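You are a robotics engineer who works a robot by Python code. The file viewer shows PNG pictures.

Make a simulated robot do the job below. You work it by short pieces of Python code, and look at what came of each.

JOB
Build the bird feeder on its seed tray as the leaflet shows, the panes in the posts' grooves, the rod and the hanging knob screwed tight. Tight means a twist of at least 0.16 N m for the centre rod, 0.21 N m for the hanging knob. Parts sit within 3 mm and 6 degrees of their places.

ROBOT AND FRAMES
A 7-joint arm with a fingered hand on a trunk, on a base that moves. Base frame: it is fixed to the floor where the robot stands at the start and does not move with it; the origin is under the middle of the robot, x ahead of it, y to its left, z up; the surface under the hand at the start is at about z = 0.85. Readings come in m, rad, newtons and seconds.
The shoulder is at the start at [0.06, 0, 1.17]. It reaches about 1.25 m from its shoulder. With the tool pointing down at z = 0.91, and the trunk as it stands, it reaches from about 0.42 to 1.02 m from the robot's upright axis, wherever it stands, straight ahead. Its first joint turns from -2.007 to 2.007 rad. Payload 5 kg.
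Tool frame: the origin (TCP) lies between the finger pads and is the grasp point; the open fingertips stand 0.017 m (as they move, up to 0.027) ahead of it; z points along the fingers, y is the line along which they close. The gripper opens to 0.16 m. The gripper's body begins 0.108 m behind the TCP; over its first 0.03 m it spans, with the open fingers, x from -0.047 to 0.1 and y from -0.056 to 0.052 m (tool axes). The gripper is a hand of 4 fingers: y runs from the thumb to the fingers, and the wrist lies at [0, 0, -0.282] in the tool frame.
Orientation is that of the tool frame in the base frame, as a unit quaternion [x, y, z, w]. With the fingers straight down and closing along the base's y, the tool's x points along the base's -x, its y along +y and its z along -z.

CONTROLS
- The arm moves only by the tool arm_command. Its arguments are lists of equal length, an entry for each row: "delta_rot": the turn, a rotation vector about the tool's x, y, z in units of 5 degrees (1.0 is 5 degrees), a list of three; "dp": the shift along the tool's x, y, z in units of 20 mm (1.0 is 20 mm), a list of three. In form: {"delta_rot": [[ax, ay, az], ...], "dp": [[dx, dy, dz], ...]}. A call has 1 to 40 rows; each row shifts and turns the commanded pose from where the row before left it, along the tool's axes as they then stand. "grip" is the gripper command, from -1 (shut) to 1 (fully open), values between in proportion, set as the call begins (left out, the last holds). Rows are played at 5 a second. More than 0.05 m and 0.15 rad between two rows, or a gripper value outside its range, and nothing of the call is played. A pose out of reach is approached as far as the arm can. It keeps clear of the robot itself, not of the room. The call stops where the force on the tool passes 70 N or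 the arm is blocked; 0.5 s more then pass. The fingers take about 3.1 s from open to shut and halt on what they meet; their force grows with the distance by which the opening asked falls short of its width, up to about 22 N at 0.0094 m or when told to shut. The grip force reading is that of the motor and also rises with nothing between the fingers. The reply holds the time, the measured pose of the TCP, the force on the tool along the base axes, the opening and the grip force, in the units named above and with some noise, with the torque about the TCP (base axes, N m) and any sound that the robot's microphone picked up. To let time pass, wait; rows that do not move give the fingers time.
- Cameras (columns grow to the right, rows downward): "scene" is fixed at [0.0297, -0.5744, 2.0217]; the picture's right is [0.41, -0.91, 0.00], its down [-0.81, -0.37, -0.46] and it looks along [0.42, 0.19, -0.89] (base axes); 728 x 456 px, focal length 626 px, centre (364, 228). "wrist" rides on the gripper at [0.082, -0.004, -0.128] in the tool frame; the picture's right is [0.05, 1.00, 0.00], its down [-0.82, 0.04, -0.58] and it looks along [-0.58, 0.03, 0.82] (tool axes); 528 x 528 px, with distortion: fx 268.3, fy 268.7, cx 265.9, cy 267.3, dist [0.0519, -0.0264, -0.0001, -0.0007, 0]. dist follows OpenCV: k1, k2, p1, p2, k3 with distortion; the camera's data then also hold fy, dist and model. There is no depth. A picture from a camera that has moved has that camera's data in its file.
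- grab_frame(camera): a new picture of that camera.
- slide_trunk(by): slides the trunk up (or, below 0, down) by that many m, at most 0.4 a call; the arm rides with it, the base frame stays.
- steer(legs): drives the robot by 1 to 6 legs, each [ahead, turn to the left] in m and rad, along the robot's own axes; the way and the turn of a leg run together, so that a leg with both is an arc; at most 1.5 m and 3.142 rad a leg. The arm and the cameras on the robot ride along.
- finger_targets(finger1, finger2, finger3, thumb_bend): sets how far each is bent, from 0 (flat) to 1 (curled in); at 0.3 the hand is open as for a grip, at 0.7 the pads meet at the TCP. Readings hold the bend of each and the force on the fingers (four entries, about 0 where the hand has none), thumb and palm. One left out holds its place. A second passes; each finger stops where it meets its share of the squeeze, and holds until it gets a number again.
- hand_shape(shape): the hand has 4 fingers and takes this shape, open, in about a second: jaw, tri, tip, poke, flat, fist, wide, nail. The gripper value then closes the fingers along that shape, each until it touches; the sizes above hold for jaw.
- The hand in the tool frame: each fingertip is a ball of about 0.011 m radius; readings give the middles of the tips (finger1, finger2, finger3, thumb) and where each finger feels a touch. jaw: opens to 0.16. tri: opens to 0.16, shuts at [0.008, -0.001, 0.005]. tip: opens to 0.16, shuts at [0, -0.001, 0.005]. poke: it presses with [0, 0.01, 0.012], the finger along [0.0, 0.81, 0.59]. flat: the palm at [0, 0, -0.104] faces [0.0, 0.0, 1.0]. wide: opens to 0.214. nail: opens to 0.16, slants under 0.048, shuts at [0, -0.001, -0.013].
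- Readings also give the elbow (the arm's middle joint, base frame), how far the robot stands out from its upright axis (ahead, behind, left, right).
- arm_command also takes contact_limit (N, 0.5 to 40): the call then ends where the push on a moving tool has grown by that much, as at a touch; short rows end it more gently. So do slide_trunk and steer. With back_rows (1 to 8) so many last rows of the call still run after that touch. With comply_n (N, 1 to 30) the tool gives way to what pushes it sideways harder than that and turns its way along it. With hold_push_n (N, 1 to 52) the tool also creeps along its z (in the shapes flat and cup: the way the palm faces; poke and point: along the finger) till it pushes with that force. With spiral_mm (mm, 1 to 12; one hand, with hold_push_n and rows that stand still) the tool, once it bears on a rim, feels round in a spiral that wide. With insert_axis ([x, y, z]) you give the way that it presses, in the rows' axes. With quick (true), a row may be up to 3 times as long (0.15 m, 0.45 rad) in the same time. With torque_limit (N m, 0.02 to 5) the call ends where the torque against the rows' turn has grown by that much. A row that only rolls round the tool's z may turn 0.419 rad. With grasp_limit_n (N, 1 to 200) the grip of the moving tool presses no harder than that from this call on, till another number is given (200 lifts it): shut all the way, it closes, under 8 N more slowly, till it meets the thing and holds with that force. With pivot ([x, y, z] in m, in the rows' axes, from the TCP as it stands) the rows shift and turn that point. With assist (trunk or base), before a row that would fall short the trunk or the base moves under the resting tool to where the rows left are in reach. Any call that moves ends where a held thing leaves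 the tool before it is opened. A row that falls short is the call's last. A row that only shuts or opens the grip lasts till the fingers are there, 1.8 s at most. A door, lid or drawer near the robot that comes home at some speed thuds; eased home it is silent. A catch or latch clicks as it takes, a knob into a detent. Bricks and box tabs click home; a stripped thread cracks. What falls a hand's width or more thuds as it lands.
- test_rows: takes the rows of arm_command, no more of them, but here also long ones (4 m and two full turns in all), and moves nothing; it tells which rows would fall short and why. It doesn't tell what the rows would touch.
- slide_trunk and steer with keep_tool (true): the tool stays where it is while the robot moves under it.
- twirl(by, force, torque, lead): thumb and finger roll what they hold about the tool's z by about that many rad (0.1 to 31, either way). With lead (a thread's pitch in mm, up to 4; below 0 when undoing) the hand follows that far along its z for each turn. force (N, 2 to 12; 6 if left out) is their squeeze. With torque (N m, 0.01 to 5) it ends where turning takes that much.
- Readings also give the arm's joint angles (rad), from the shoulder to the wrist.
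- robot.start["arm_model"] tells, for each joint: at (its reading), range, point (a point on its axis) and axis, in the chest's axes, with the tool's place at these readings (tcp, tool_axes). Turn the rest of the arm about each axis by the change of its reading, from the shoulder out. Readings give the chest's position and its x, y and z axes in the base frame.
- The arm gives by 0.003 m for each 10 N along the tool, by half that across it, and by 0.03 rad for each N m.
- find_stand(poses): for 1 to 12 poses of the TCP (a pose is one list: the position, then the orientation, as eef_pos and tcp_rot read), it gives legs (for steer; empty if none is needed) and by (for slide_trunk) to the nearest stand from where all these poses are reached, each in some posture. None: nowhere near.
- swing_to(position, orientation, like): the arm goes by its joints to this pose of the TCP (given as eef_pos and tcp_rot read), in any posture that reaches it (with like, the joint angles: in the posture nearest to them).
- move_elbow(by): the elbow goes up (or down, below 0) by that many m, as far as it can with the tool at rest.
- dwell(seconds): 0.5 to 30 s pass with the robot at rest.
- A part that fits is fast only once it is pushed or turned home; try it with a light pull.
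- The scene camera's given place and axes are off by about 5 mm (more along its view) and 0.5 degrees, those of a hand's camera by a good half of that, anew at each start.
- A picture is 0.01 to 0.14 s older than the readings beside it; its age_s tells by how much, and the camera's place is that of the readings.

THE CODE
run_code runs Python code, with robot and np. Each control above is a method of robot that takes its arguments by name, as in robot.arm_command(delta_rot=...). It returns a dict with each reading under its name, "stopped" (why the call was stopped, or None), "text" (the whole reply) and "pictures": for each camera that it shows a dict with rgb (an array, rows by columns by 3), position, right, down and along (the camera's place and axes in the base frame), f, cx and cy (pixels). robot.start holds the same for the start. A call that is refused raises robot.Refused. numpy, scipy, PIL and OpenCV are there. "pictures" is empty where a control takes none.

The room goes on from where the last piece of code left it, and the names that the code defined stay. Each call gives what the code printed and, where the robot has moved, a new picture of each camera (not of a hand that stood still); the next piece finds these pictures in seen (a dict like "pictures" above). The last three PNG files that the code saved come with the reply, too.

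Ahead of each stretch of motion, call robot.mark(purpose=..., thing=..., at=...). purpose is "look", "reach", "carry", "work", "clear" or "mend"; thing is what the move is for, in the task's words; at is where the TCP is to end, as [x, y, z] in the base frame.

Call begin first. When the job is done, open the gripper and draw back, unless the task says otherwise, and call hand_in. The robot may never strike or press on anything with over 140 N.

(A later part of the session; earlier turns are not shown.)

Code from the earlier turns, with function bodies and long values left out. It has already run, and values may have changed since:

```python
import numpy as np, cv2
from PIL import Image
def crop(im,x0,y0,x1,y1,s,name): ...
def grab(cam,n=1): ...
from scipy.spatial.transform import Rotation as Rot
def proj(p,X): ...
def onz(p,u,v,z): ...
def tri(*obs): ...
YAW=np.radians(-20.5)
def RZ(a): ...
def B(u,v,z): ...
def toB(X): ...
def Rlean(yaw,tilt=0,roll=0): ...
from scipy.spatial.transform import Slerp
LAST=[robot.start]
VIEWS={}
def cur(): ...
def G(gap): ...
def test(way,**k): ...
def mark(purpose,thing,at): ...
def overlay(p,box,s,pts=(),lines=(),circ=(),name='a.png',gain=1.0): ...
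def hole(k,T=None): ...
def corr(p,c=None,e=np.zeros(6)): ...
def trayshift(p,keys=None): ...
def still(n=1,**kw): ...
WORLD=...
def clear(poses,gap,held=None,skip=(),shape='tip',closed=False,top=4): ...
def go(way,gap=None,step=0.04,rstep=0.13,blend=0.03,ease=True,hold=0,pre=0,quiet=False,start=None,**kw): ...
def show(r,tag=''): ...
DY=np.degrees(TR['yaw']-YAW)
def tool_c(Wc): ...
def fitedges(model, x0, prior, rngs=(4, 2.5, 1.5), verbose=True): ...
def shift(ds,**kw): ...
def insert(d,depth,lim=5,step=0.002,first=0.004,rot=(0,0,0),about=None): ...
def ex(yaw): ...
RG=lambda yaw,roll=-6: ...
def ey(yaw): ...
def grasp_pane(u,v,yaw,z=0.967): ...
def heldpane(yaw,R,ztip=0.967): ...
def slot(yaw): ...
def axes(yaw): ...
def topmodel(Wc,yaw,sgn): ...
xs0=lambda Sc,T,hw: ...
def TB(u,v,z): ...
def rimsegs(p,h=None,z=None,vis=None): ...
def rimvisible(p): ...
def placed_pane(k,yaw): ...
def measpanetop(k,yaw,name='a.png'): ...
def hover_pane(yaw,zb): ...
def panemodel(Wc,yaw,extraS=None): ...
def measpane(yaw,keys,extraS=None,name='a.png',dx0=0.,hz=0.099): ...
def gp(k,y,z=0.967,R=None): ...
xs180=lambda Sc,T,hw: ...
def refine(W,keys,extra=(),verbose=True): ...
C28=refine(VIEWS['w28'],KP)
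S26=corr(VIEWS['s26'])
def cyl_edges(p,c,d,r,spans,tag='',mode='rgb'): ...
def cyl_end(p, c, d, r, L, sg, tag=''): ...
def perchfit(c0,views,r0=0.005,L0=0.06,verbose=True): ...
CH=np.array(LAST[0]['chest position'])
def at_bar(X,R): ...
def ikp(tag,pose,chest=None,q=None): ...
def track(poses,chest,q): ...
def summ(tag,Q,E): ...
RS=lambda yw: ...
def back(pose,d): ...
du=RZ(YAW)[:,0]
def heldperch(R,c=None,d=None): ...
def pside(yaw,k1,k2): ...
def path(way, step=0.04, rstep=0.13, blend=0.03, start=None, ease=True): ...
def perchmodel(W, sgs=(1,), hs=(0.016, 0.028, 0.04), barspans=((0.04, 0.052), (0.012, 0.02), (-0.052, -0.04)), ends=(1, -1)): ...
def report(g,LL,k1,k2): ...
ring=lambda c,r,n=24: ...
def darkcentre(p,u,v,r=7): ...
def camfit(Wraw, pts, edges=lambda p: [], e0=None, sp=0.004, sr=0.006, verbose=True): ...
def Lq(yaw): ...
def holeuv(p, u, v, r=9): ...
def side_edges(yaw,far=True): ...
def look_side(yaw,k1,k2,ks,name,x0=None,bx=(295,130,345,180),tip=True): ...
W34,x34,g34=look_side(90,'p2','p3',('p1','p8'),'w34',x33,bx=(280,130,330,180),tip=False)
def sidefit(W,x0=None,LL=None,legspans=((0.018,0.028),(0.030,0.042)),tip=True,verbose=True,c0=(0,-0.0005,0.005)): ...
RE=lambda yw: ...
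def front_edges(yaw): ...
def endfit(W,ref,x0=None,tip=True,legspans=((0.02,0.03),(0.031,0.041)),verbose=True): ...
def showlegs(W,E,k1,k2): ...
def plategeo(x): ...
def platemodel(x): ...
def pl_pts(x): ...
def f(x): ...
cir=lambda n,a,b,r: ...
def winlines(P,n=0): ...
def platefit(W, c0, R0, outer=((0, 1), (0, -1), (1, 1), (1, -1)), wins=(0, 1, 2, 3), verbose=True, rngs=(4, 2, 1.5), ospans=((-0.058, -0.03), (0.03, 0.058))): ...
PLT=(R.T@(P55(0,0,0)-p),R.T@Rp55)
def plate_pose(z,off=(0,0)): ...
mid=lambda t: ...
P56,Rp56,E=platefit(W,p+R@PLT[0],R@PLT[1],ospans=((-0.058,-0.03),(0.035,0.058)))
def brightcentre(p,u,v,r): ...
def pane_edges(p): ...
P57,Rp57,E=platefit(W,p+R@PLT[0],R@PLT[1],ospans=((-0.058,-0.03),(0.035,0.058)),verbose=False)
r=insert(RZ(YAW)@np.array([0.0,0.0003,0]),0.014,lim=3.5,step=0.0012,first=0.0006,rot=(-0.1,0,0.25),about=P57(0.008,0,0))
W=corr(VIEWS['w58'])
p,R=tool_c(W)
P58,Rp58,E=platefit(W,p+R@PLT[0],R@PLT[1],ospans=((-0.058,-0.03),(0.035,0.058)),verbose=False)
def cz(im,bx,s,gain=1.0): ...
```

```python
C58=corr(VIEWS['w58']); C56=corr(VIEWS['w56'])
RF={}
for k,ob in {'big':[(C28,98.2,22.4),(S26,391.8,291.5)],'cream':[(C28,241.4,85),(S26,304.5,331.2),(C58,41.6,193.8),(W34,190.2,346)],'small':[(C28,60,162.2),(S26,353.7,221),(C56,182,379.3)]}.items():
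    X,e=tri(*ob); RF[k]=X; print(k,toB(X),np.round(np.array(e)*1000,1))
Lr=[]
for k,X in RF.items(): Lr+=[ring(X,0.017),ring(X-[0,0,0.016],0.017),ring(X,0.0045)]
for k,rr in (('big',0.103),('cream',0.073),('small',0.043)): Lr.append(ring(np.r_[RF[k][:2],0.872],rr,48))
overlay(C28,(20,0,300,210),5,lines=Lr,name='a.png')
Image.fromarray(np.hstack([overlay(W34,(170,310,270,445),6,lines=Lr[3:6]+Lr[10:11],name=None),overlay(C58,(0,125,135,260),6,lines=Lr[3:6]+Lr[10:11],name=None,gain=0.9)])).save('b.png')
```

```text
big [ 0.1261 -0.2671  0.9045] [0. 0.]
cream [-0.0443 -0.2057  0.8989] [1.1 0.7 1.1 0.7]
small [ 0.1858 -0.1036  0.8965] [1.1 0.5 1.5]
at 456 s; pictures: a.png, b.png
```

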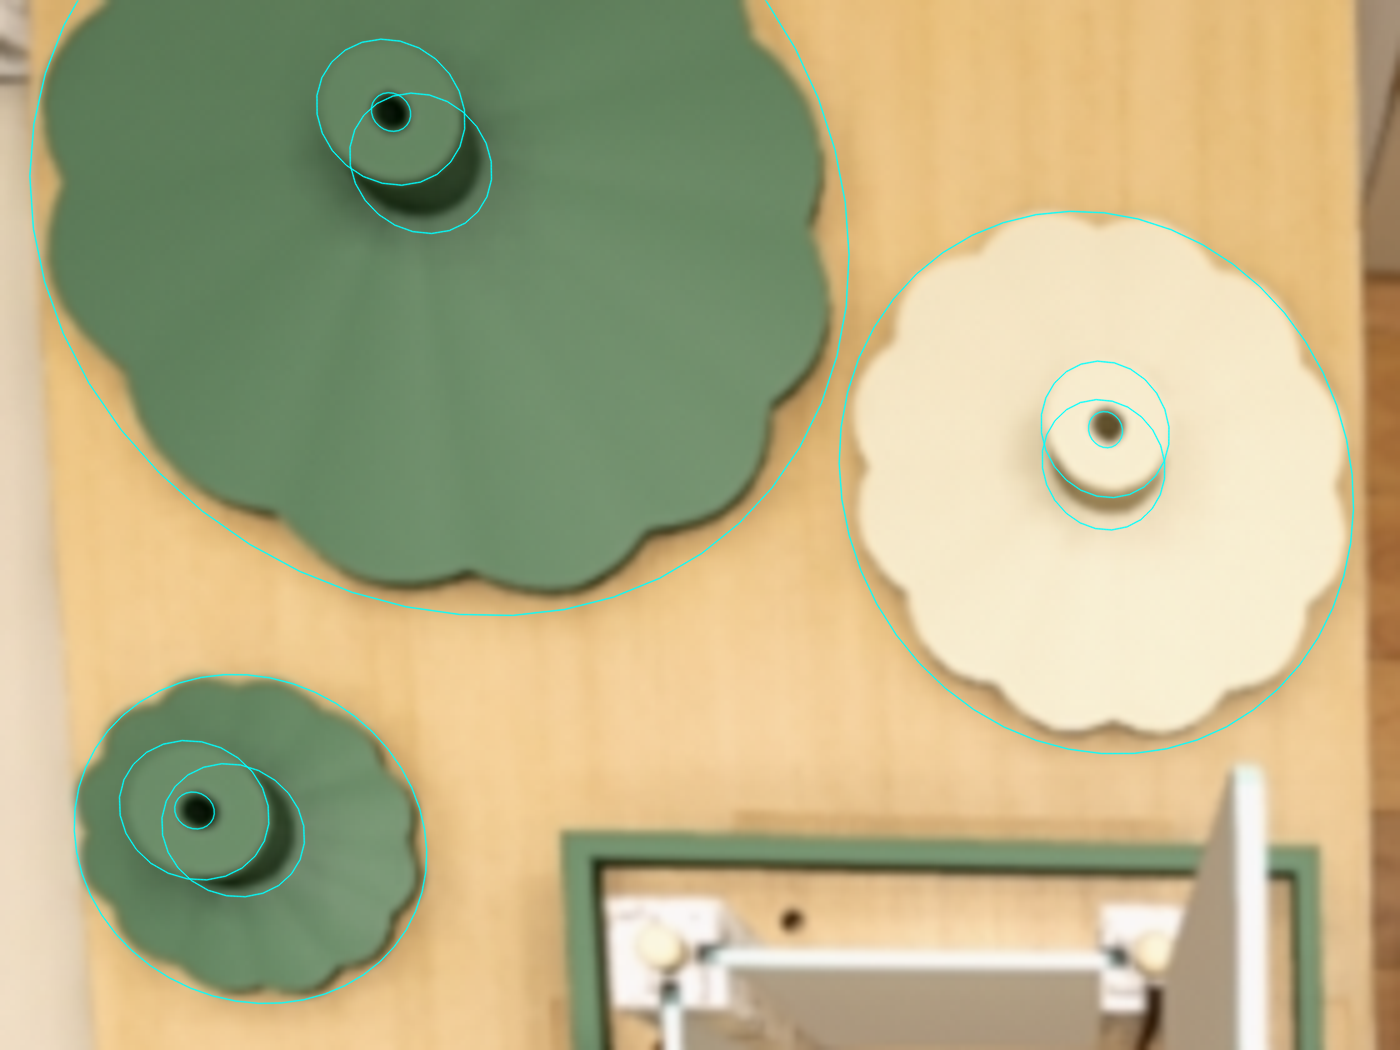

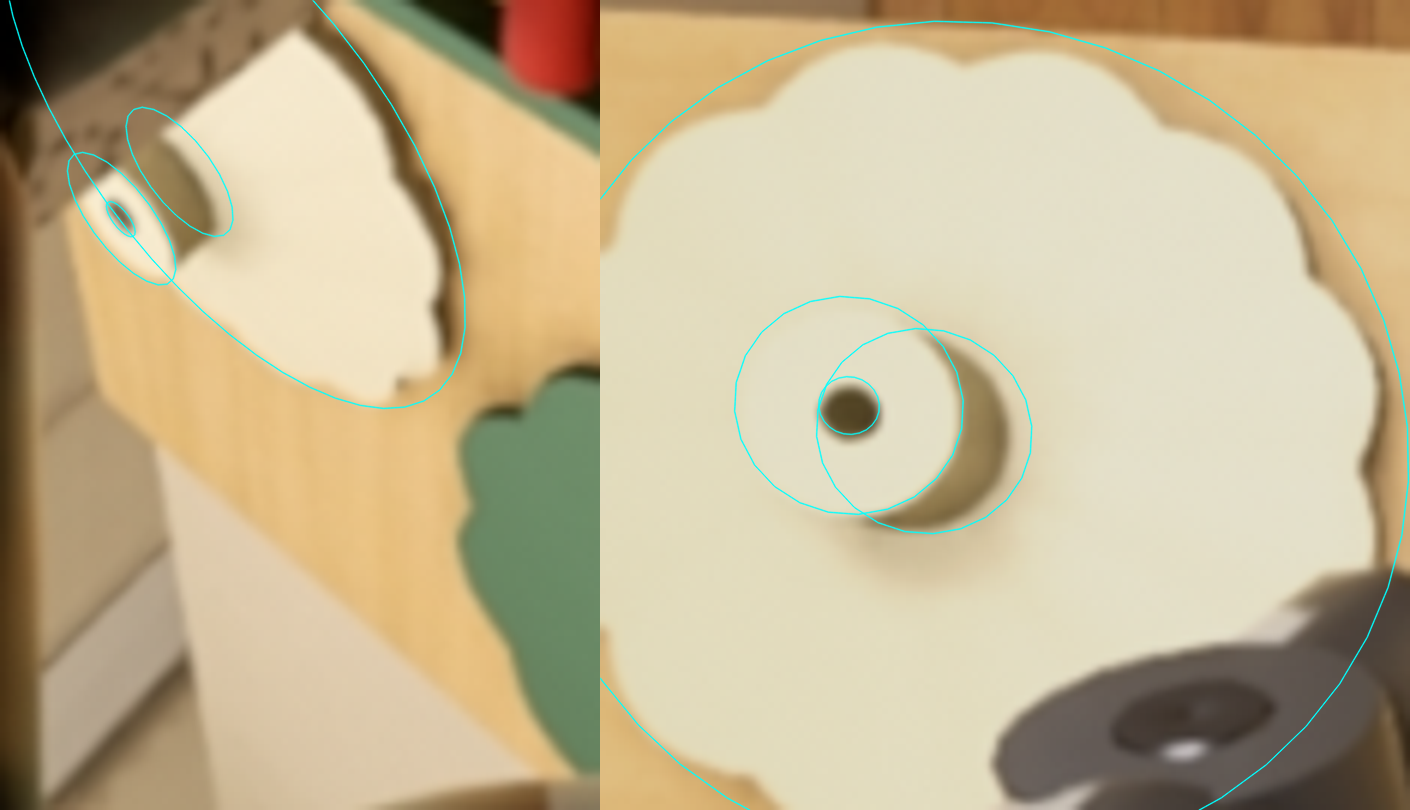

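```python
p,R=cur(); q0=np.array(LAST[0]['joint angles'])
HC=np.array([0,-0.0004,0.005])
RH=lambda yw,t=-30:Rlean(yw,t,-3)
def at_hub(X,Rr): return (np.array(X)-Rr@HC,Rr)
for yw in (90,120,150,180,210,240,270):
    Rr=RH(yw); g=at_hub(RF['big']-[0,0,0.002],Rr)
    way=[(p+[0,0,0.04]+0.04*du,R),(B(0.14,-0.05,1.1),Slerp([0,1],Rot.from_matrix([R,Rr]))(0.3).as_matrix()),(g[0]+[0,0,0.06],Rr),g,(g[0]+[0,0,0.2],Rr),at_hub(B(0,0,1.175),Rr),at_hub(B(0,0,1.05),Rr)]
    t=test(way,step=0.05,rstep=0.15)['text']; print(yw,t[:170].replace('\n',' | '))
    Q,E=track(path(way,step=0.06,rstep=0.2,ease=False),CH,q0); summ('   ',Q,E)
```

```text
90 every row is in reach | fingertips at the last pose, as now bent (base frame): [[0.529, -0.157, 1.07], [0.494, -0.171, 1.052], [0.511, -0.206, 1.04], [0.364, -0.12, 1.048]]
    err 0.000 margin 0.11 j6 min|j6| 0.93 travel [1.1 1.  0.9 1.4 0.8 1.4 1.7] end [ 0.34  0.41 -0.2   2.02 -2.36 -0.93  2.44]
120 every row is in reach | fingertips at the last pose, as now bent (base frame): [[0.521, -0.107, 1.07], [0.497, -0.136, 1.052], [0.53, -0.158, 1.039], [0.359, -0.158, 1.048]
    err 0.000 margin 0.10 j6 min|j6| 1.19 travel [1.1 0.9 0.8 1.3 0.5 1.2 1.3] end [ 0.29  0.52 -0.23  1.83 -2.55 -1.19  2.14]
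150 every row is in reach | fingertips at the last pose, as now bent (base frame): [[0.49, -0.068, 1.07], [0.484, -0.105, 1.052], [0.523, -0.108, 1.039], [0.375, -0.193, 1.048]
    err 0.000 margin 0.09 j5 min|j6| 1.36 travel [1.1 0.9 0.8 1.3 0.3 1.1 0.9] end [ 0.24  0.6  -0.21  1.67 -2.76 -1.36  1.85]
180 every row is in reach | fingertips at the last pose, as now bent (base frame): [[0.443, -0.05, 1.07], [0.456, -0.085, 1.052], [0.491, -0.068, 1.039], [0.406, -0.215, 1.048]
    err 0.000 margin 0.00 j5 min|j6| 1.47 travel [1.2 0.8 0.8 1.2 0.4 1.1 0.6] end [-0.    0.68 -0.43  1.59 -2.85 -1.47  1.41]
210 every row is in reach | fingertips at the last pose, as now bent (base frame): [[0.393, -0.058, 1.07], [0.422, -0.081, 1.052], [0.444, -0.049, 1.039], [0.444, -0.219, 1.048
    err 0.000 margin 0.00 j5 min|j6| 1.41 travel [1.2 0.6 0.9 1.2 0.4 1.1 1. ] end [-0.33  0.78 -0.79  1.6  -2.86 -1.45  0.88]
240 every row is in reach | fingertips at the last pose, as now bent (base frame): [[0.354, -0.089, 1.07], [0.39, -0.095, 1.052], [0.393, -0.056, 1.039], [0.478, -0.204, 1.048]
    err 0.000 margin 0.00 j5 min|j6| 1.12 travel [1.1 0.5 1.  1.3 0.4 1.4 1.4] end [-0.59  0.84 -1.03  1.71 -2.86 -1.28  0.39]
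270 every row is in reach | fingertips at the last pose, as now bent (base frame): [[0.335, -0.136, 1.07], [0.37, -0.123, 1.052], [0.353, -0.088, 1.039], [0.5, -0.173, 1.048]]
    err 0.000 margin 0.00 j5 min|j6| 0.74 travel [1.3 0.4 1.2 1.3 0.4 1.8 1.9] end [-0.79  0.84 -1.17  1.87 -2.86 -1.   -0.07]
at 456 s; pictures: scene, wrist
```

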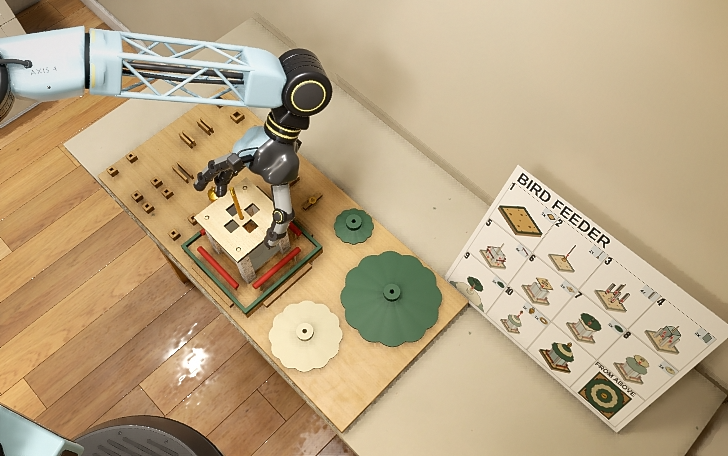

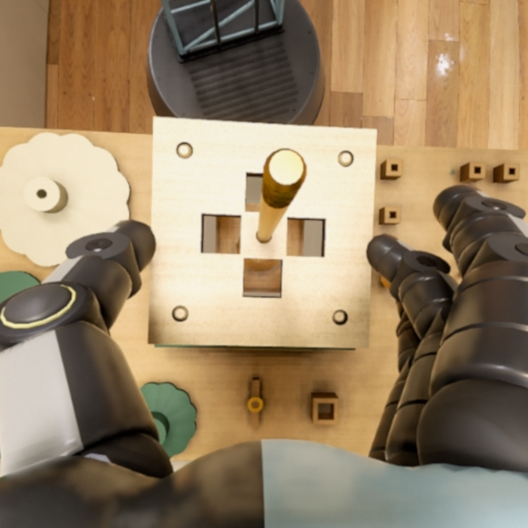

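```python
WORLD.pop('roofs')
for k,rr in (('big',0.10),('cream',0.07),('small',0.041)):
    u,v,z=toB(RF[k]); WORLD['hub'+k]=(u,v,0.016,0.016,0.87,z); WORLD['cone'+k]=(u,v,rr*0.5,rr*0.5,0.87,z-0.017); WORLD['rim'+k]=(u,v,rr*0.9,rr*0.9,0.87,0.876)
RH=lambda yw:Rlean(yw,-32,-3)
gR=at_hub(RF['big']-[0,0,0.002],RH(90)); hv=(gR[0]+[0,0,0.028],gR[1])
mid=lambda t:Slerp([0,1],Rot.from_matrix([R,gR[1]]))(t).as_matrix()
way=[(p+[0,0,0.03]+0.012*du,R,0.02),(B(0.1,-0.03,1.06),mid(0.15)),(B(0.14,-0.19,1.0),mid(0.8)),(hv[0]+[0,0,0.02],hv[1]),hv+(0.02,)]
Pth=path(way); clear(Pth[:12],0.138,top=5); clear(Pth,0.046,top=5,skip=('plate','G1','G4','G3')); print(test(way)['text'][:100]); clear([hv,gR],0.042,top=6,closed=True)
```

```text
clearance: [('plate', 'thumb', 6, 0.0), ('plate', 'finger', 8, 0.5), ('G4', 'thumb', 22, 0.0), ('P3', 'thumb', 23, 1.0), ('G1', 'finger', 24, 0.0)] rows 11
clearance: [('P3', 'thumb', 10, 0.0), ('P4', 'finger', 11, 0.0), ('P3pin', 'thumb', 12, 0.0), ('P4pin', 'finger', 13, 0.0), ('rod', 'thumb', 19, 0.0)] rows 18
every row is in reach
fingertips at the last pose, as now bent (base frame): [[0.556, -0.452, 0.952]
clearance: [('conebig', 'thumb', 3, 1.0), ('hubbig', 'finger', 4, 1.0), ('conebig', 'finger', 4, 1.0), ('hubbig', 'thumb', 6, 1.0), ('rimbig', 'idle', 14, 1.0), ('board', 'idle', 14, 1.0)] rows 1
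at 456 s; pictures: scene, wrist
```

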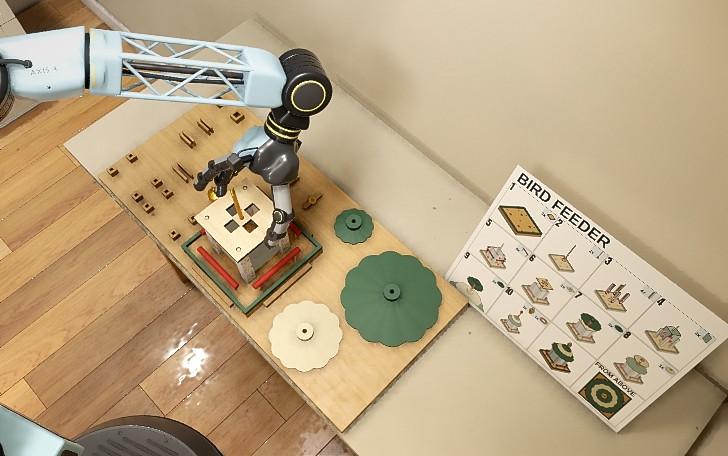

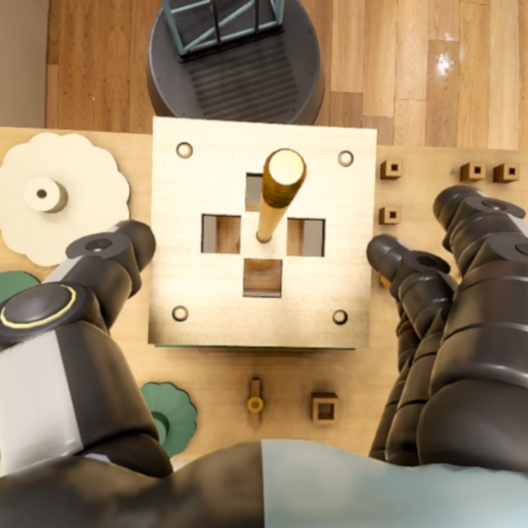

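```python
mark('clear','ceiling plate',p+[0,0,0.035])
r=still(1,grip=G(0.138)); print(r['finger_gap'],r.get('touch'))
r=go([(p+[0,0,0.032]+0.012*du,R)],step=0.02)
mark('reach','big roof',gR[0])
r=go(way[1:],gap=0.044,hold=2); print(r['fingertips'])
VIEWS['w59']=grab('wrist',4); VIEWS['s59']=grab('scene',4); C59=corr(VIEWS['w59'])
overlay(C59,(200,160,330,290),8,lines=Lr[:3]);
```

```text
0.1409 None
 t 459.2 stop:  | tips [0.0211 0.0006 1.0453] yaw 179.5 F [0.0, 0.4, -0.5] M [-0.04, 0.0, 0.03] gap 0.1389 ff [0.0, 0.0, 0.1, 0.0, 0.0, 0.1] q [-0.34  1.06 -1.13  1.46 -2.45 -1.79  1.05]
 t 462.9 stop:  | tips [ 0.1265 -0.2663  0.9303] yaw 90.2 F [-0.1, 0.6, -0.8] M [-0.01, 0.03, 0.02] gap 0.045 ff [0.0, 0.1, 0.0, 0.0, 0.0, 0.0] q [ 0.26  1.16 -1.02  1.43 -1.82 -1.62  1.99]
    {'mean force': [0.02, -0.16, -0.2]}
[[0.0304, 0.1255, -0.0151], [-0.0003, 0.0328, 0.0058], [-0.0305, 0.1247, -0.0146], [-0.0005, -0.0345, 0.0035]]
at 463 s; pictures: scene, wrist, a.png
```

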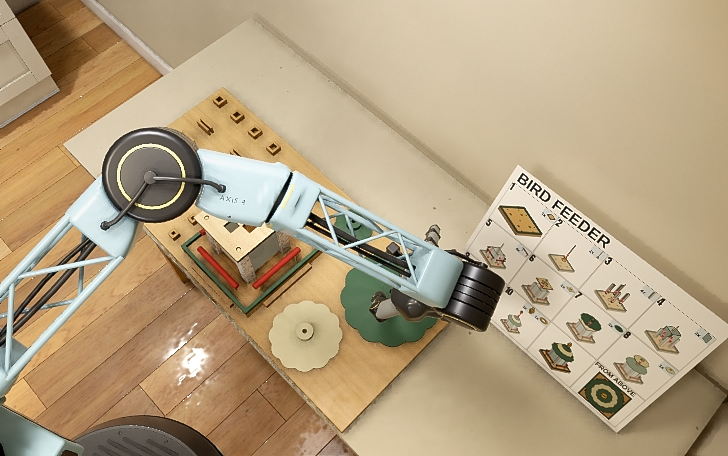

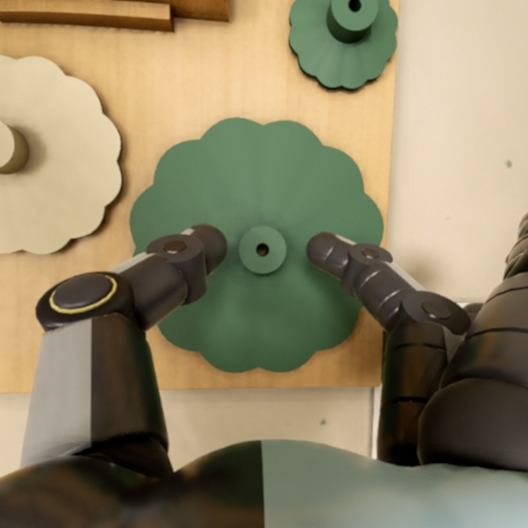

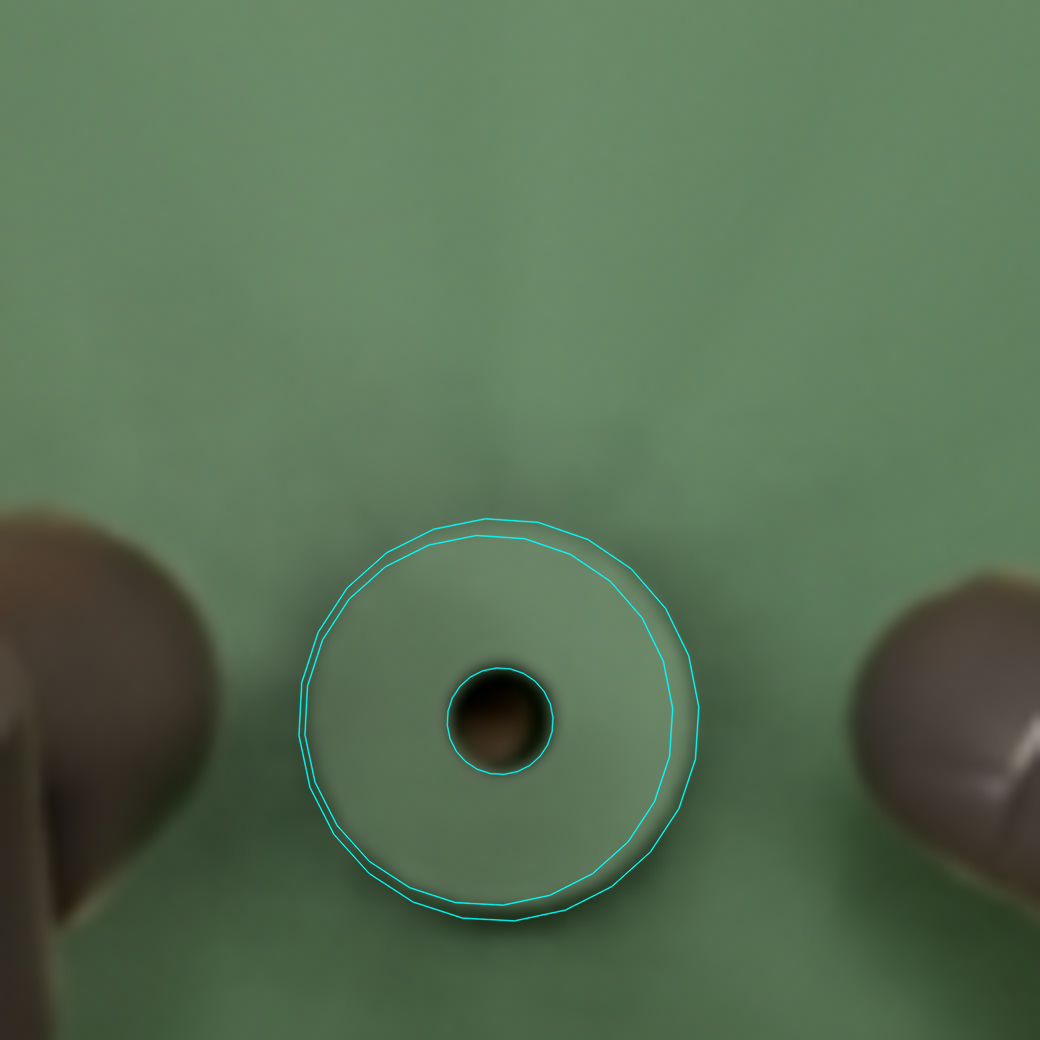

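```python
X,e=tri((C28,98.2,22.4),(S26,391.8,291.5),(C59,262.6,249.9)); print(toB(X),e); RF['big']=X
Xh=onz(C59,262.6,249.9,X[2]); HC=np.array([0,-0.001,0.0048])
gR=at_hub(Xh-[0,0,0.0055],RH(90))
mark('reach','big roof',gR[0])
r=go([(gR[0]+[0,0,0.008],gR[1],0.01),gR+(0.002,)],contact_limit=2,blend=0.01,gap=0.040); print(r.get('touch'),r['fingertips'])
```

```text
[ 0.1261 -0.2671  0.9045] [4.642889201382175e-05, 7.671324219757787e-05, 0.00011432885873338221]
 t 465.2 stop: stopped in row 8: the force on the tool changed by as much as was aske | tips [ 0.1244 -0.2678  0.9024] yaw 90.1 F [0.0, -0.7, 0.4] M [0.02, 0.03, -0.02] gap 0.0411 ff [0.0, 0.0, 0.0, 0.0, 1.1, 0.1] q [ 0.27  1.19 -1.    1.43 -1.8  -1.6   1.97]
[None, None, None, [-0.0079, -0.0377, 0.0191]] [[0.0299, 0.1231, -0.0132], [0.0011, 0.031, 0.0057], [-0.03, 0.121, -0.0109], [-0.0001, -0.033, 0.0038]]
at 465 s; pictures: scene, wrist
```

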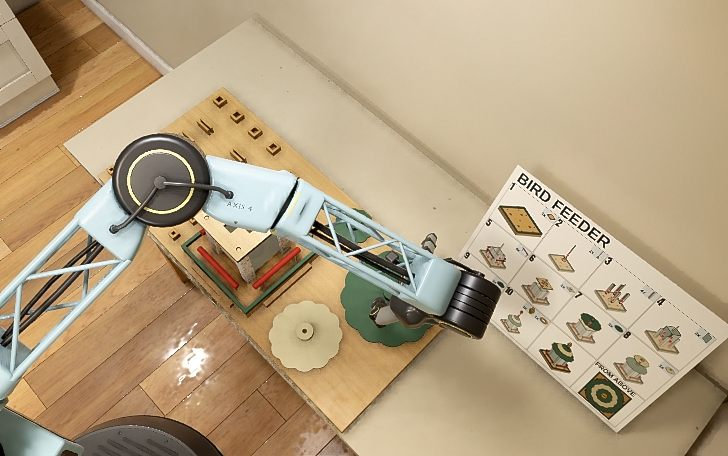

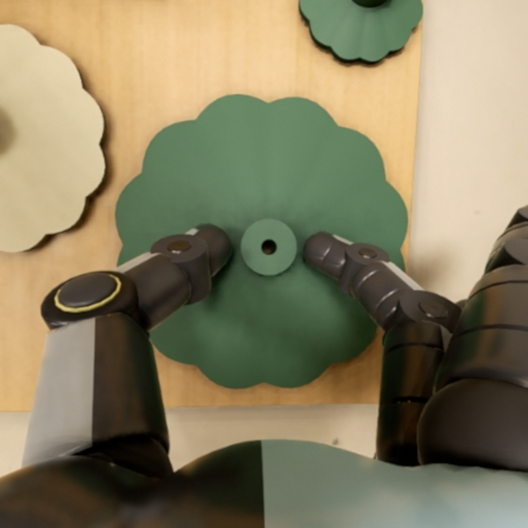

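```python
r=still(1,grip=-1); show(r); print(r.get('touch'),r['fingertips'])
VIEWS['w60']=grab('wrist',4); crop(VIEWS['w60']['rgb'],200,200,340,300,7,'a.png')
```

```text
t 466.3 stop:  | tips [ 0.1245 -0.2671  0.9037] yaw 90.4 F [-0.9, 1.0, 3.3] M [0.08, 0.13, 0.01] gap 0.0282 ff [0.0, 7.4, 0.0, 0.1, 9.2, 0.1] q [ 0.27  1.19 -1.    1.43 -1.8  -1.6   1.97]
    {'mean force': [-1.1, 1.01, 2.12]}
[None, [-0.0005, 0.0175, 0.0065], None, [-0.0041, -0.022, 0.0122]] [[0.0302, 0.1203, -0.0111], [0.0008, 0.0245, 0.0058], [-0.0293, 0.1223, -0.0137], [0.0007, -0.0265, 0.0037]]
at 466 s; pictures: scene, wrist, a.png
```

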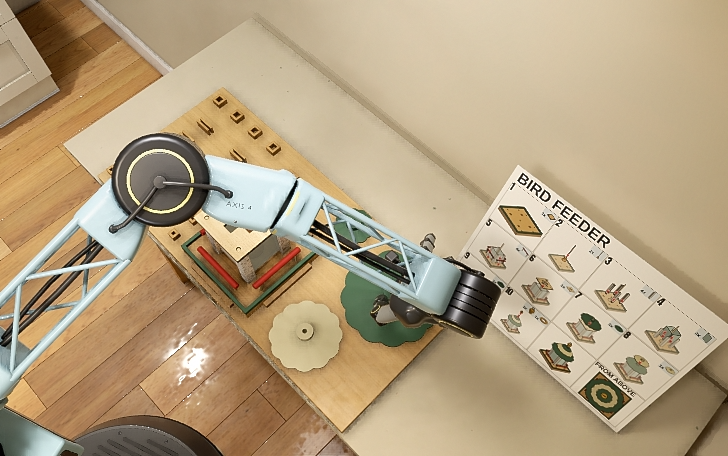

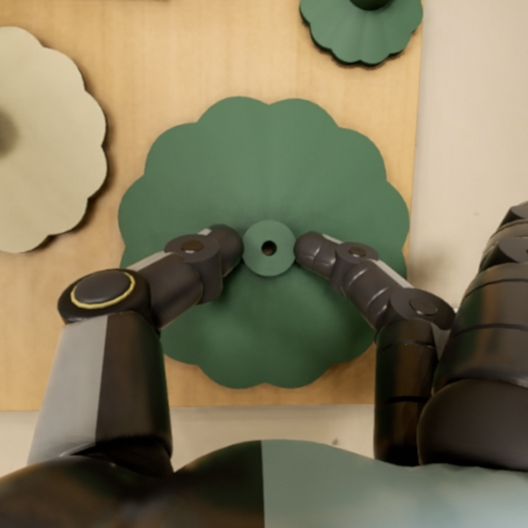

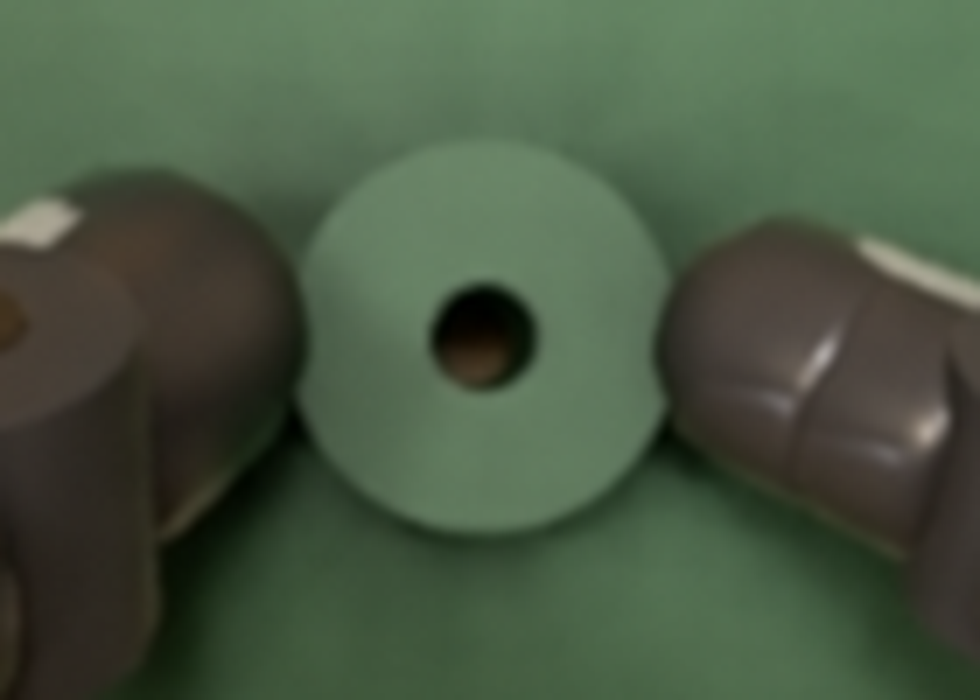

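```python
p,R=cur(); mark('carry','big roof',at_hub(B(0,0,1.17),R)[0])
r=go([(p+[0,0,0.004],R,0.002),(p+[0,0,0.03],R,0.01)],pre=1,blend=0.01); print(r.get('touch'),r['fingertips'])
VIEWS['w61']=grab('wrist',4); crop(VIEWS['w61']['rgb'],200,200,340,300,7,'a.png')
```

```text
t 468.5 stop:  | tips [ 0.1242 -0.2659  0.9324] yaw 90.3 F [-0.3, -0.4, -1.2] M [-0.02, -0.01, -0.03] gap 0.0264 ff [0.1, 17.9, 0.0, 0.1, 18.3, 0.0] q [ 0.26  1.16 -1.02  1.44 -1.82 -1.62  1.99]
[None, [0.0007, 0.0178, 0.0086], None, [0.0001, -0.0164, 0.0059]] [[0.0301, 0.1035, 0.0008], [0.0001, 0.0243, 0.0062], [-0.0305, 0.0949, 0.0042], [-0.0001, -0.0239, 0.0047]]
at 468 s; pictures: scene, wrist, a.png
```

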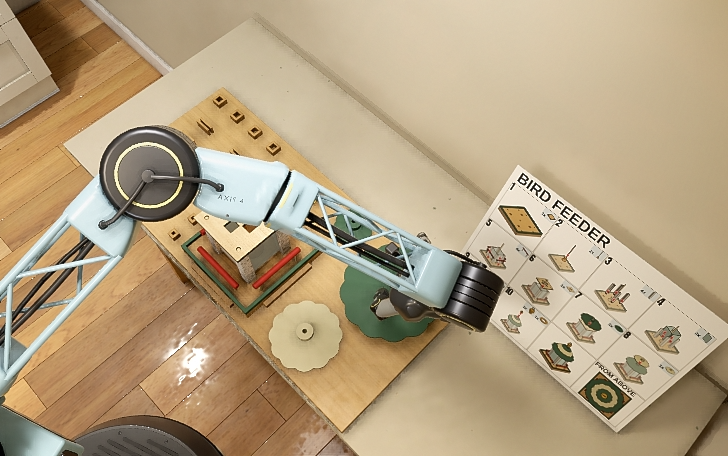

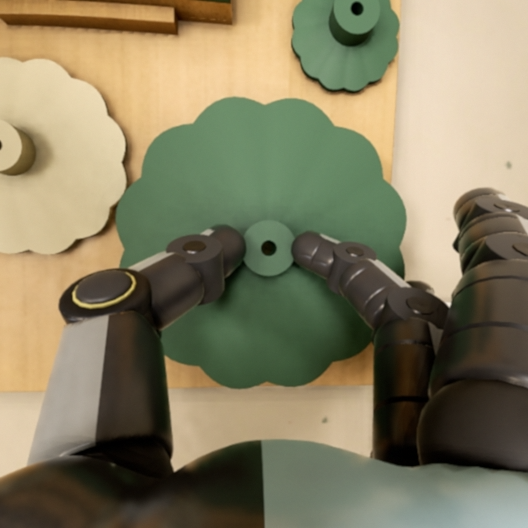

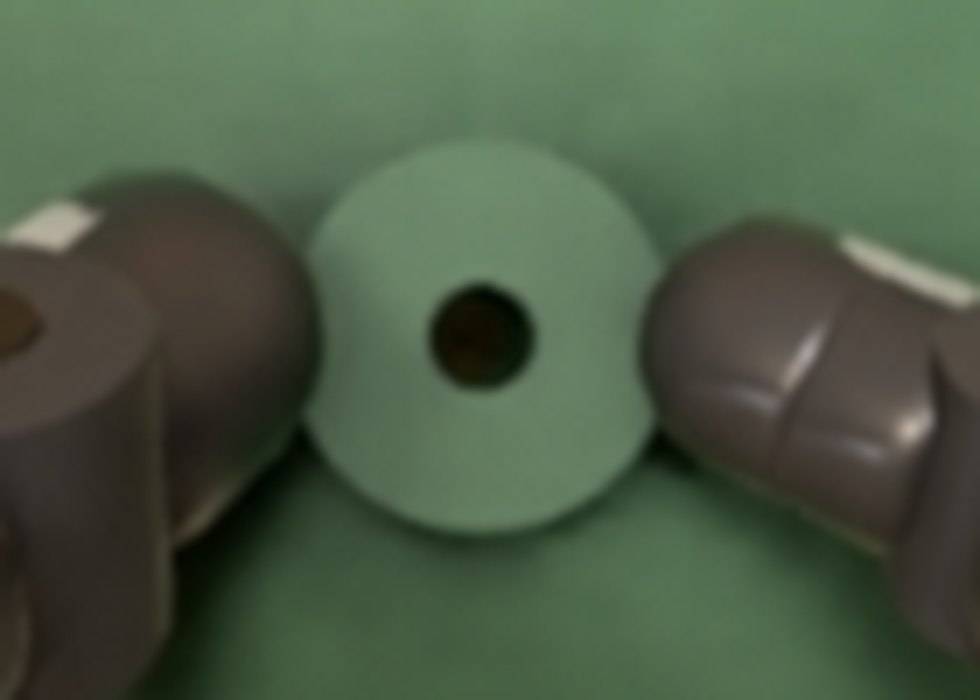

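```python
C61=corr(VIEWS['w61']); p,R=tool_c(C61)
C60=corr(VIEWS['w60']); p0_,R0_=tool_c(C60); HT=R0_.T@(onz(C60,269.1,248.3,0.9045)-p0_); print('hub top in tool',HT)
def hub_pose(z,Rr,off=(0,0)): return (np.r_[hole('c')[:2]+off,z]-Rr@HT,Rr)
Rr=R0_.copy(); Rr=RZ(np.radians(DY))@Rr
hov=hub_pose(1.162,Rr); p,R=cur()
way=[(p+[0,0,0.06],R),(B(0.10,-0.21,1.12)-Rr@HT,Rr),(B(0.05,-0.115,1.178)-Rr@HT,Rr),(hov[0]+[0,0,0.016],Rr),hov+(0.012,)]
def heldroof(R,rad,h): return (np.array([HT+R.T@np.array([rad*f*np.cos(a),rad*f*np.sin(a),-h+0.002]) for a in np.linspace(0,6.28,36) for f in (1,0.8,0.6,0.4,0.2)]),np.full(180,0.003))
for k in ('hubbig','conebig','rimbig'): WORLD.pop(k)
clear(path(way,step=0.035),0.027,held=heldroof(Rr,0.1,0.035),closed=True,top=4)
mark('carry','big roof',hov[0])
r=go(way,step=0.035,hold=3); print(r.get('touch'),r['fingertips'])
VIEWS['w62']=grab('wrist',6); VIEWS['s62']=grab('scene',4); W=corr(VIEWS['w62'])
rodtop=np.r_[hole('c')[:2],1.119]
Image.fromarray(np.hstack([overlay(W,(254,233,284,263),20,name=None,gain=2.5),overlay(W,(254,233,284,263),20,lines=[ring(rodtop,0.003)],name=None,gain=1.5)])).save('a.png')
```

```text
hub top in tool [0.0006 0.0004 0.0045]
clearance: [('rod', 'held', 15, 17.0), ('rimcream', 'held', 22, 0.0), ('board', 'held', 27, 0.0), ('rimsmall', 'held', 34, 0.0)] rows 17
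 t 470.3 stop: stopped in row 7: the held thing left the tool; the commanded pose is  | tips [ 0.1066 -0.2338  1.0677] yaw 90.1 F [0.2, -1.0, -0.8] M [0.15, 0.04, 0.05] gap 0.0054 ff [0.0, 0.0, 0.0, 0.1, 0.1, 0.0] q [ 0.17  0.98 -1.1   1.5  -1.92 -1.7   2.07]
    {'heard': 'thud'}
None [[0.0298, 0.1225, -0.0136], [0.0003, 0.0131, 0.0071], [-0.0295, 0.1219, -0.0131], [0.0005, -0.0163, 0.004]]
at 470 s; pictures: scene, wrist, a.png
```

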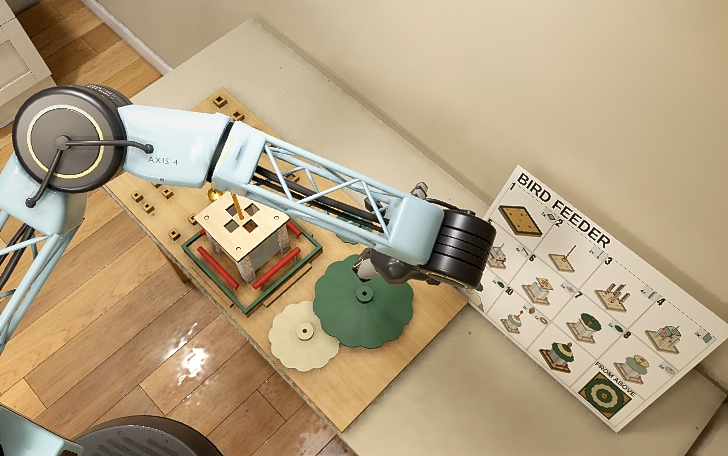

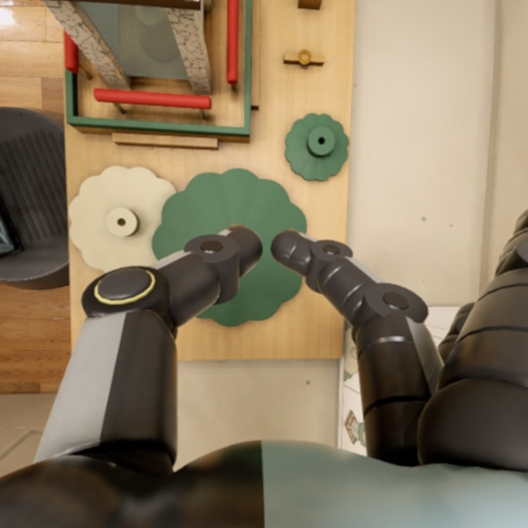

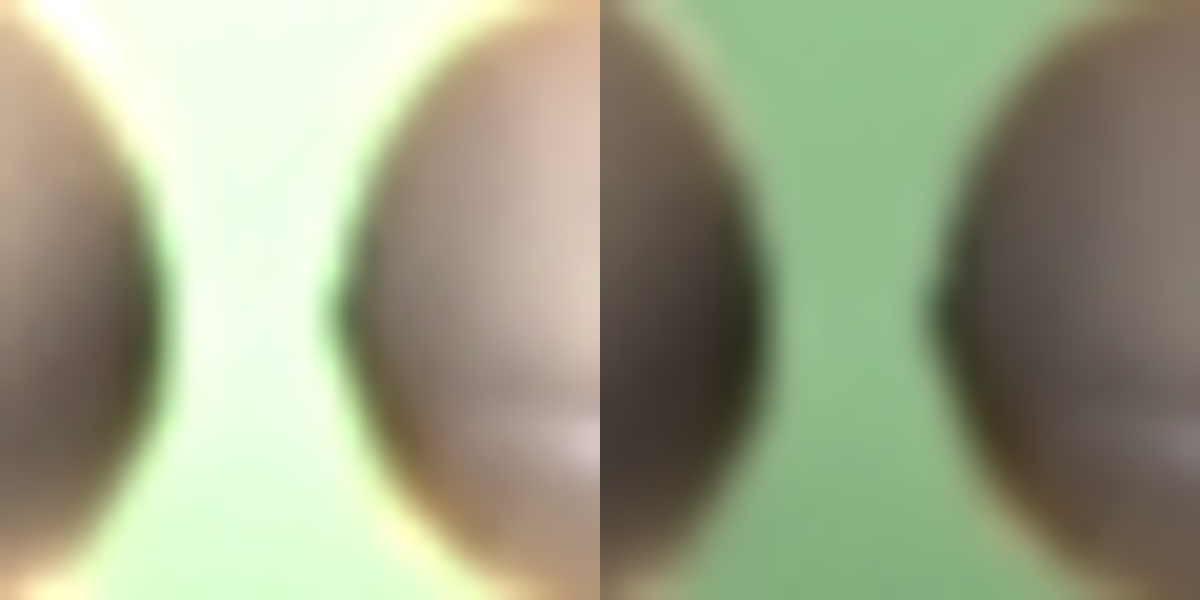

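```python
S62=corr(VIEWS['s62']); C62=corr(VIEWS['w62'])
crop(VIEWS['s62']['rgb'],260,230,430,385,7,'a.png'); crop(VIEWS['w62']['rgb'],60,100,360,340,4,'b.png')
print(trayshift(S62))
X,e=tri((S62,304.5,331.2),(C62,120.6,222.2)); print('cream',toB(X),e)
```

```text
(array([-7.1598, -7.2619]), np.float64(-2.92202992251321), 2, np.float64(2.5667585531839814))
cream [-0.0453 -0.2062  0.9025] [3.8120237008624594e-05, 3.812023700865919e-05]
at 470 s; pictures: a.png, b.png
```

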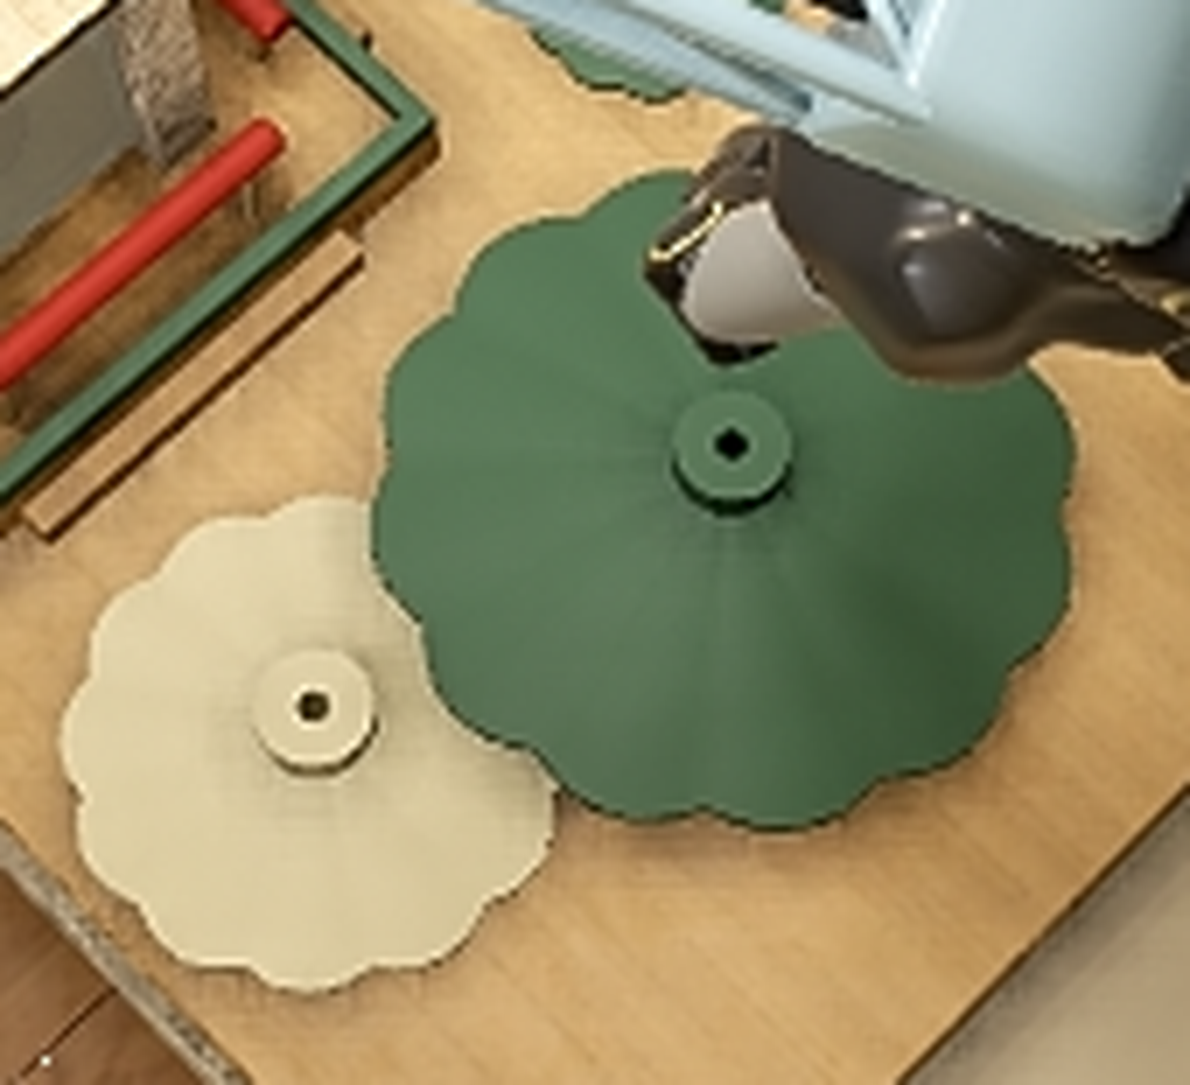

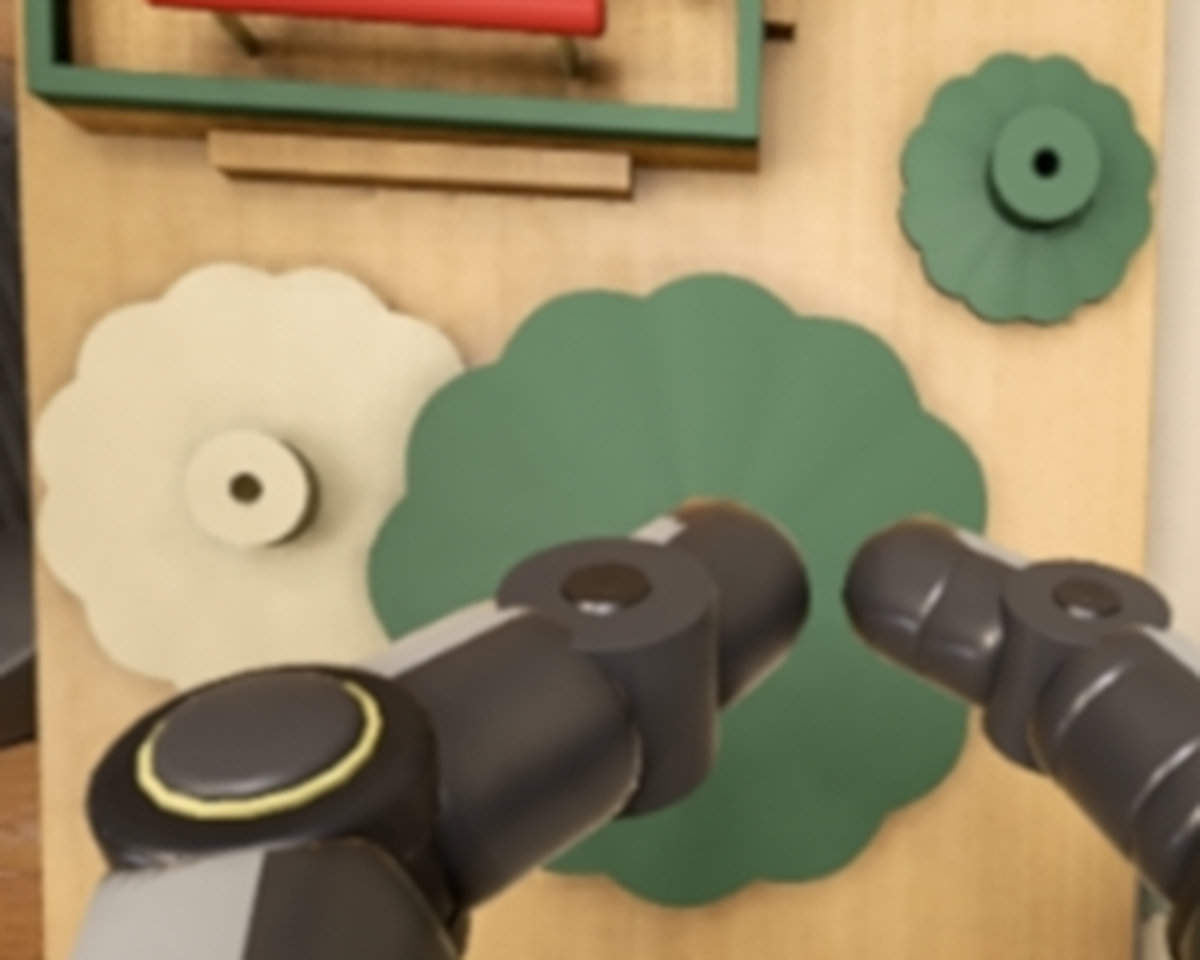

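```python
def rimpt(x,phi,shape):
    # x: hub-top centre(3), tilt rotvec (2, tray axes), turn; shape: notch radius, lobe radius, drop of the rim's top below the hub top
    Rn,Rl,hd=shape; Q=RZ(YAW)@Rot.from_rotvec([x[3],x[4],0]).as_matrix()@RZ(x[5]); r=Rn+(Rl-Rn)*abs(np.sin(6*phi))
    return x[:3]+Q@np.array([r*np.cos(phi),r*np.sin(phi),-hd])
isgreen=lambda c:c[1]>c[0]*1.12 and c[1]>c[2]*1.1
iscream=lambda c:c[0]>120 and 0.9<c[1]/c[0]<1.04 and 0.62<c[2]/c[0]<0.93
def rooffit(views,x0,shape,holes=(),col=isgreen,free_shape=False,prior=(0.01,0.01,0.01,0.1,0.1,0.3),rngs=(4,2.5,1.5),name=None):
    x0=np.array(x0,float); y=np.r_[x0,shape]
    ph=[np.radians(30*k+d) for k in range(12) for d in (6,15,24)]
    for rng in rngs:
        keep=[]
        for p in views:
            for f in ph:
                X=rimpt(y,f,y[6:]); c=y[:3]*[1,1,0]+[0,0,X[2]]; e=(X-c)/np.linalg.norm(X-c); dd=0.007 if 'dist' in p else 0.009
                qi,qo=proj(p,X-e*dd),proj(p,X+e*dd); H,W_=p['f32'].shape[:2]
                if min(qi.min(),qo.min())<3 or max(qi[0],qo[0])>W_-4 or max(qi[1],qo[1])>H-4: continue
                ci,co=p['f32'][int(qi[1]),int(qi[0])],p['f32'][int(qo[1]),int(qo[0])]
                if col(ci) and not col(co) and co[0]>90 and co[0]>co[2]*1.12: keep.append((p,f))
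        m=lambda y:[(p,rimpt(y,f-0.035,y[6:]),rimpt(y,f+0.035,y[6:]),'rgb',0.4,'') for p,f in keep]
        pr=lambda y:np.concatenate([(y[:6]-x0)/prior,(y[6:]-shape)/(0.005 if free_shape else 0.00002)]+[(proj(p,y[:3])-uv)/0.15 for p,uv in holes])
        y,sd=fitedges(m,y,pr,rngs=(rng,),verbose=False)
    print('hub top',toB(y[:3]),'tilt uv, turn',np.round(np.degrees(y[3:6]),2),'shape',np.round(y[6:],4),'sd',np.round(sd[:6]*1000,1),'n',[sum(1 for q,f in keep if q is p) for p in views])
    return y,[[rimpt(y,f,y[6:]) for f in np.radians(np.arange(0,361,3))],ring(y[:3],0.0045)]
yb,Lb=rooffit([C59,S26,C28],np.r_[RF['big'],0,0,0],(0.092,0.099,0.031),holes=[(C59,np.array([262.6,249.9])),(S26,np.array([391.8,291.5])),(C28,np.array([98.2,22.4]))],free_shape=True,prior=(.01,.01,.01,.002,.002,.3))
SH={'big':tuple(yb[6:])}
overlay(C59,(120,105,400,385),3,lines=Lb,name='a.png')
hq=np.array([260+731/7,230+443/7]); X0=onz(S62,*hq,0.911)
y2,L2=rooffit([S62,C62],np.r_[X0,0,0.05,np.radians(14)],SH['big'],holes=[(S62,hq)],rngs=(5,4,2.5,1.5))
Image.fromarray(np.hstack([overlay(S62,(300,240,430,365),6,lines=L2,name=None),overlay(C62,(140,155,327,342),4,lines=L2,name=None)[:748].repeat(1,0).tolist() and np.pad(overlay(C62,(140,155,327,342),4,lines=L2,name=None),((0,2),(0,0),(0,0)))])).save('b.png')
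```

```text
hub top [ 0.1262 -0.267   0.9046] tilt uv, turn [ 0.02 -0.15  0.01] shape [0.0942 0.101  0.0301] sd [0.1 0.1 0.2 1.3 1.6 2.3] n [29, 36, 24]
hub top [ 0.0852 -0.2341  0.9078] tilt uv, turn [-0.02  4.64 11.38] shape [0.0942 0.101  0.0301] sd [0.3 0.3 0.4 5.6 5.6 3.6] n [29, 27]
at 470 s; pictures: a.png, b.png
```

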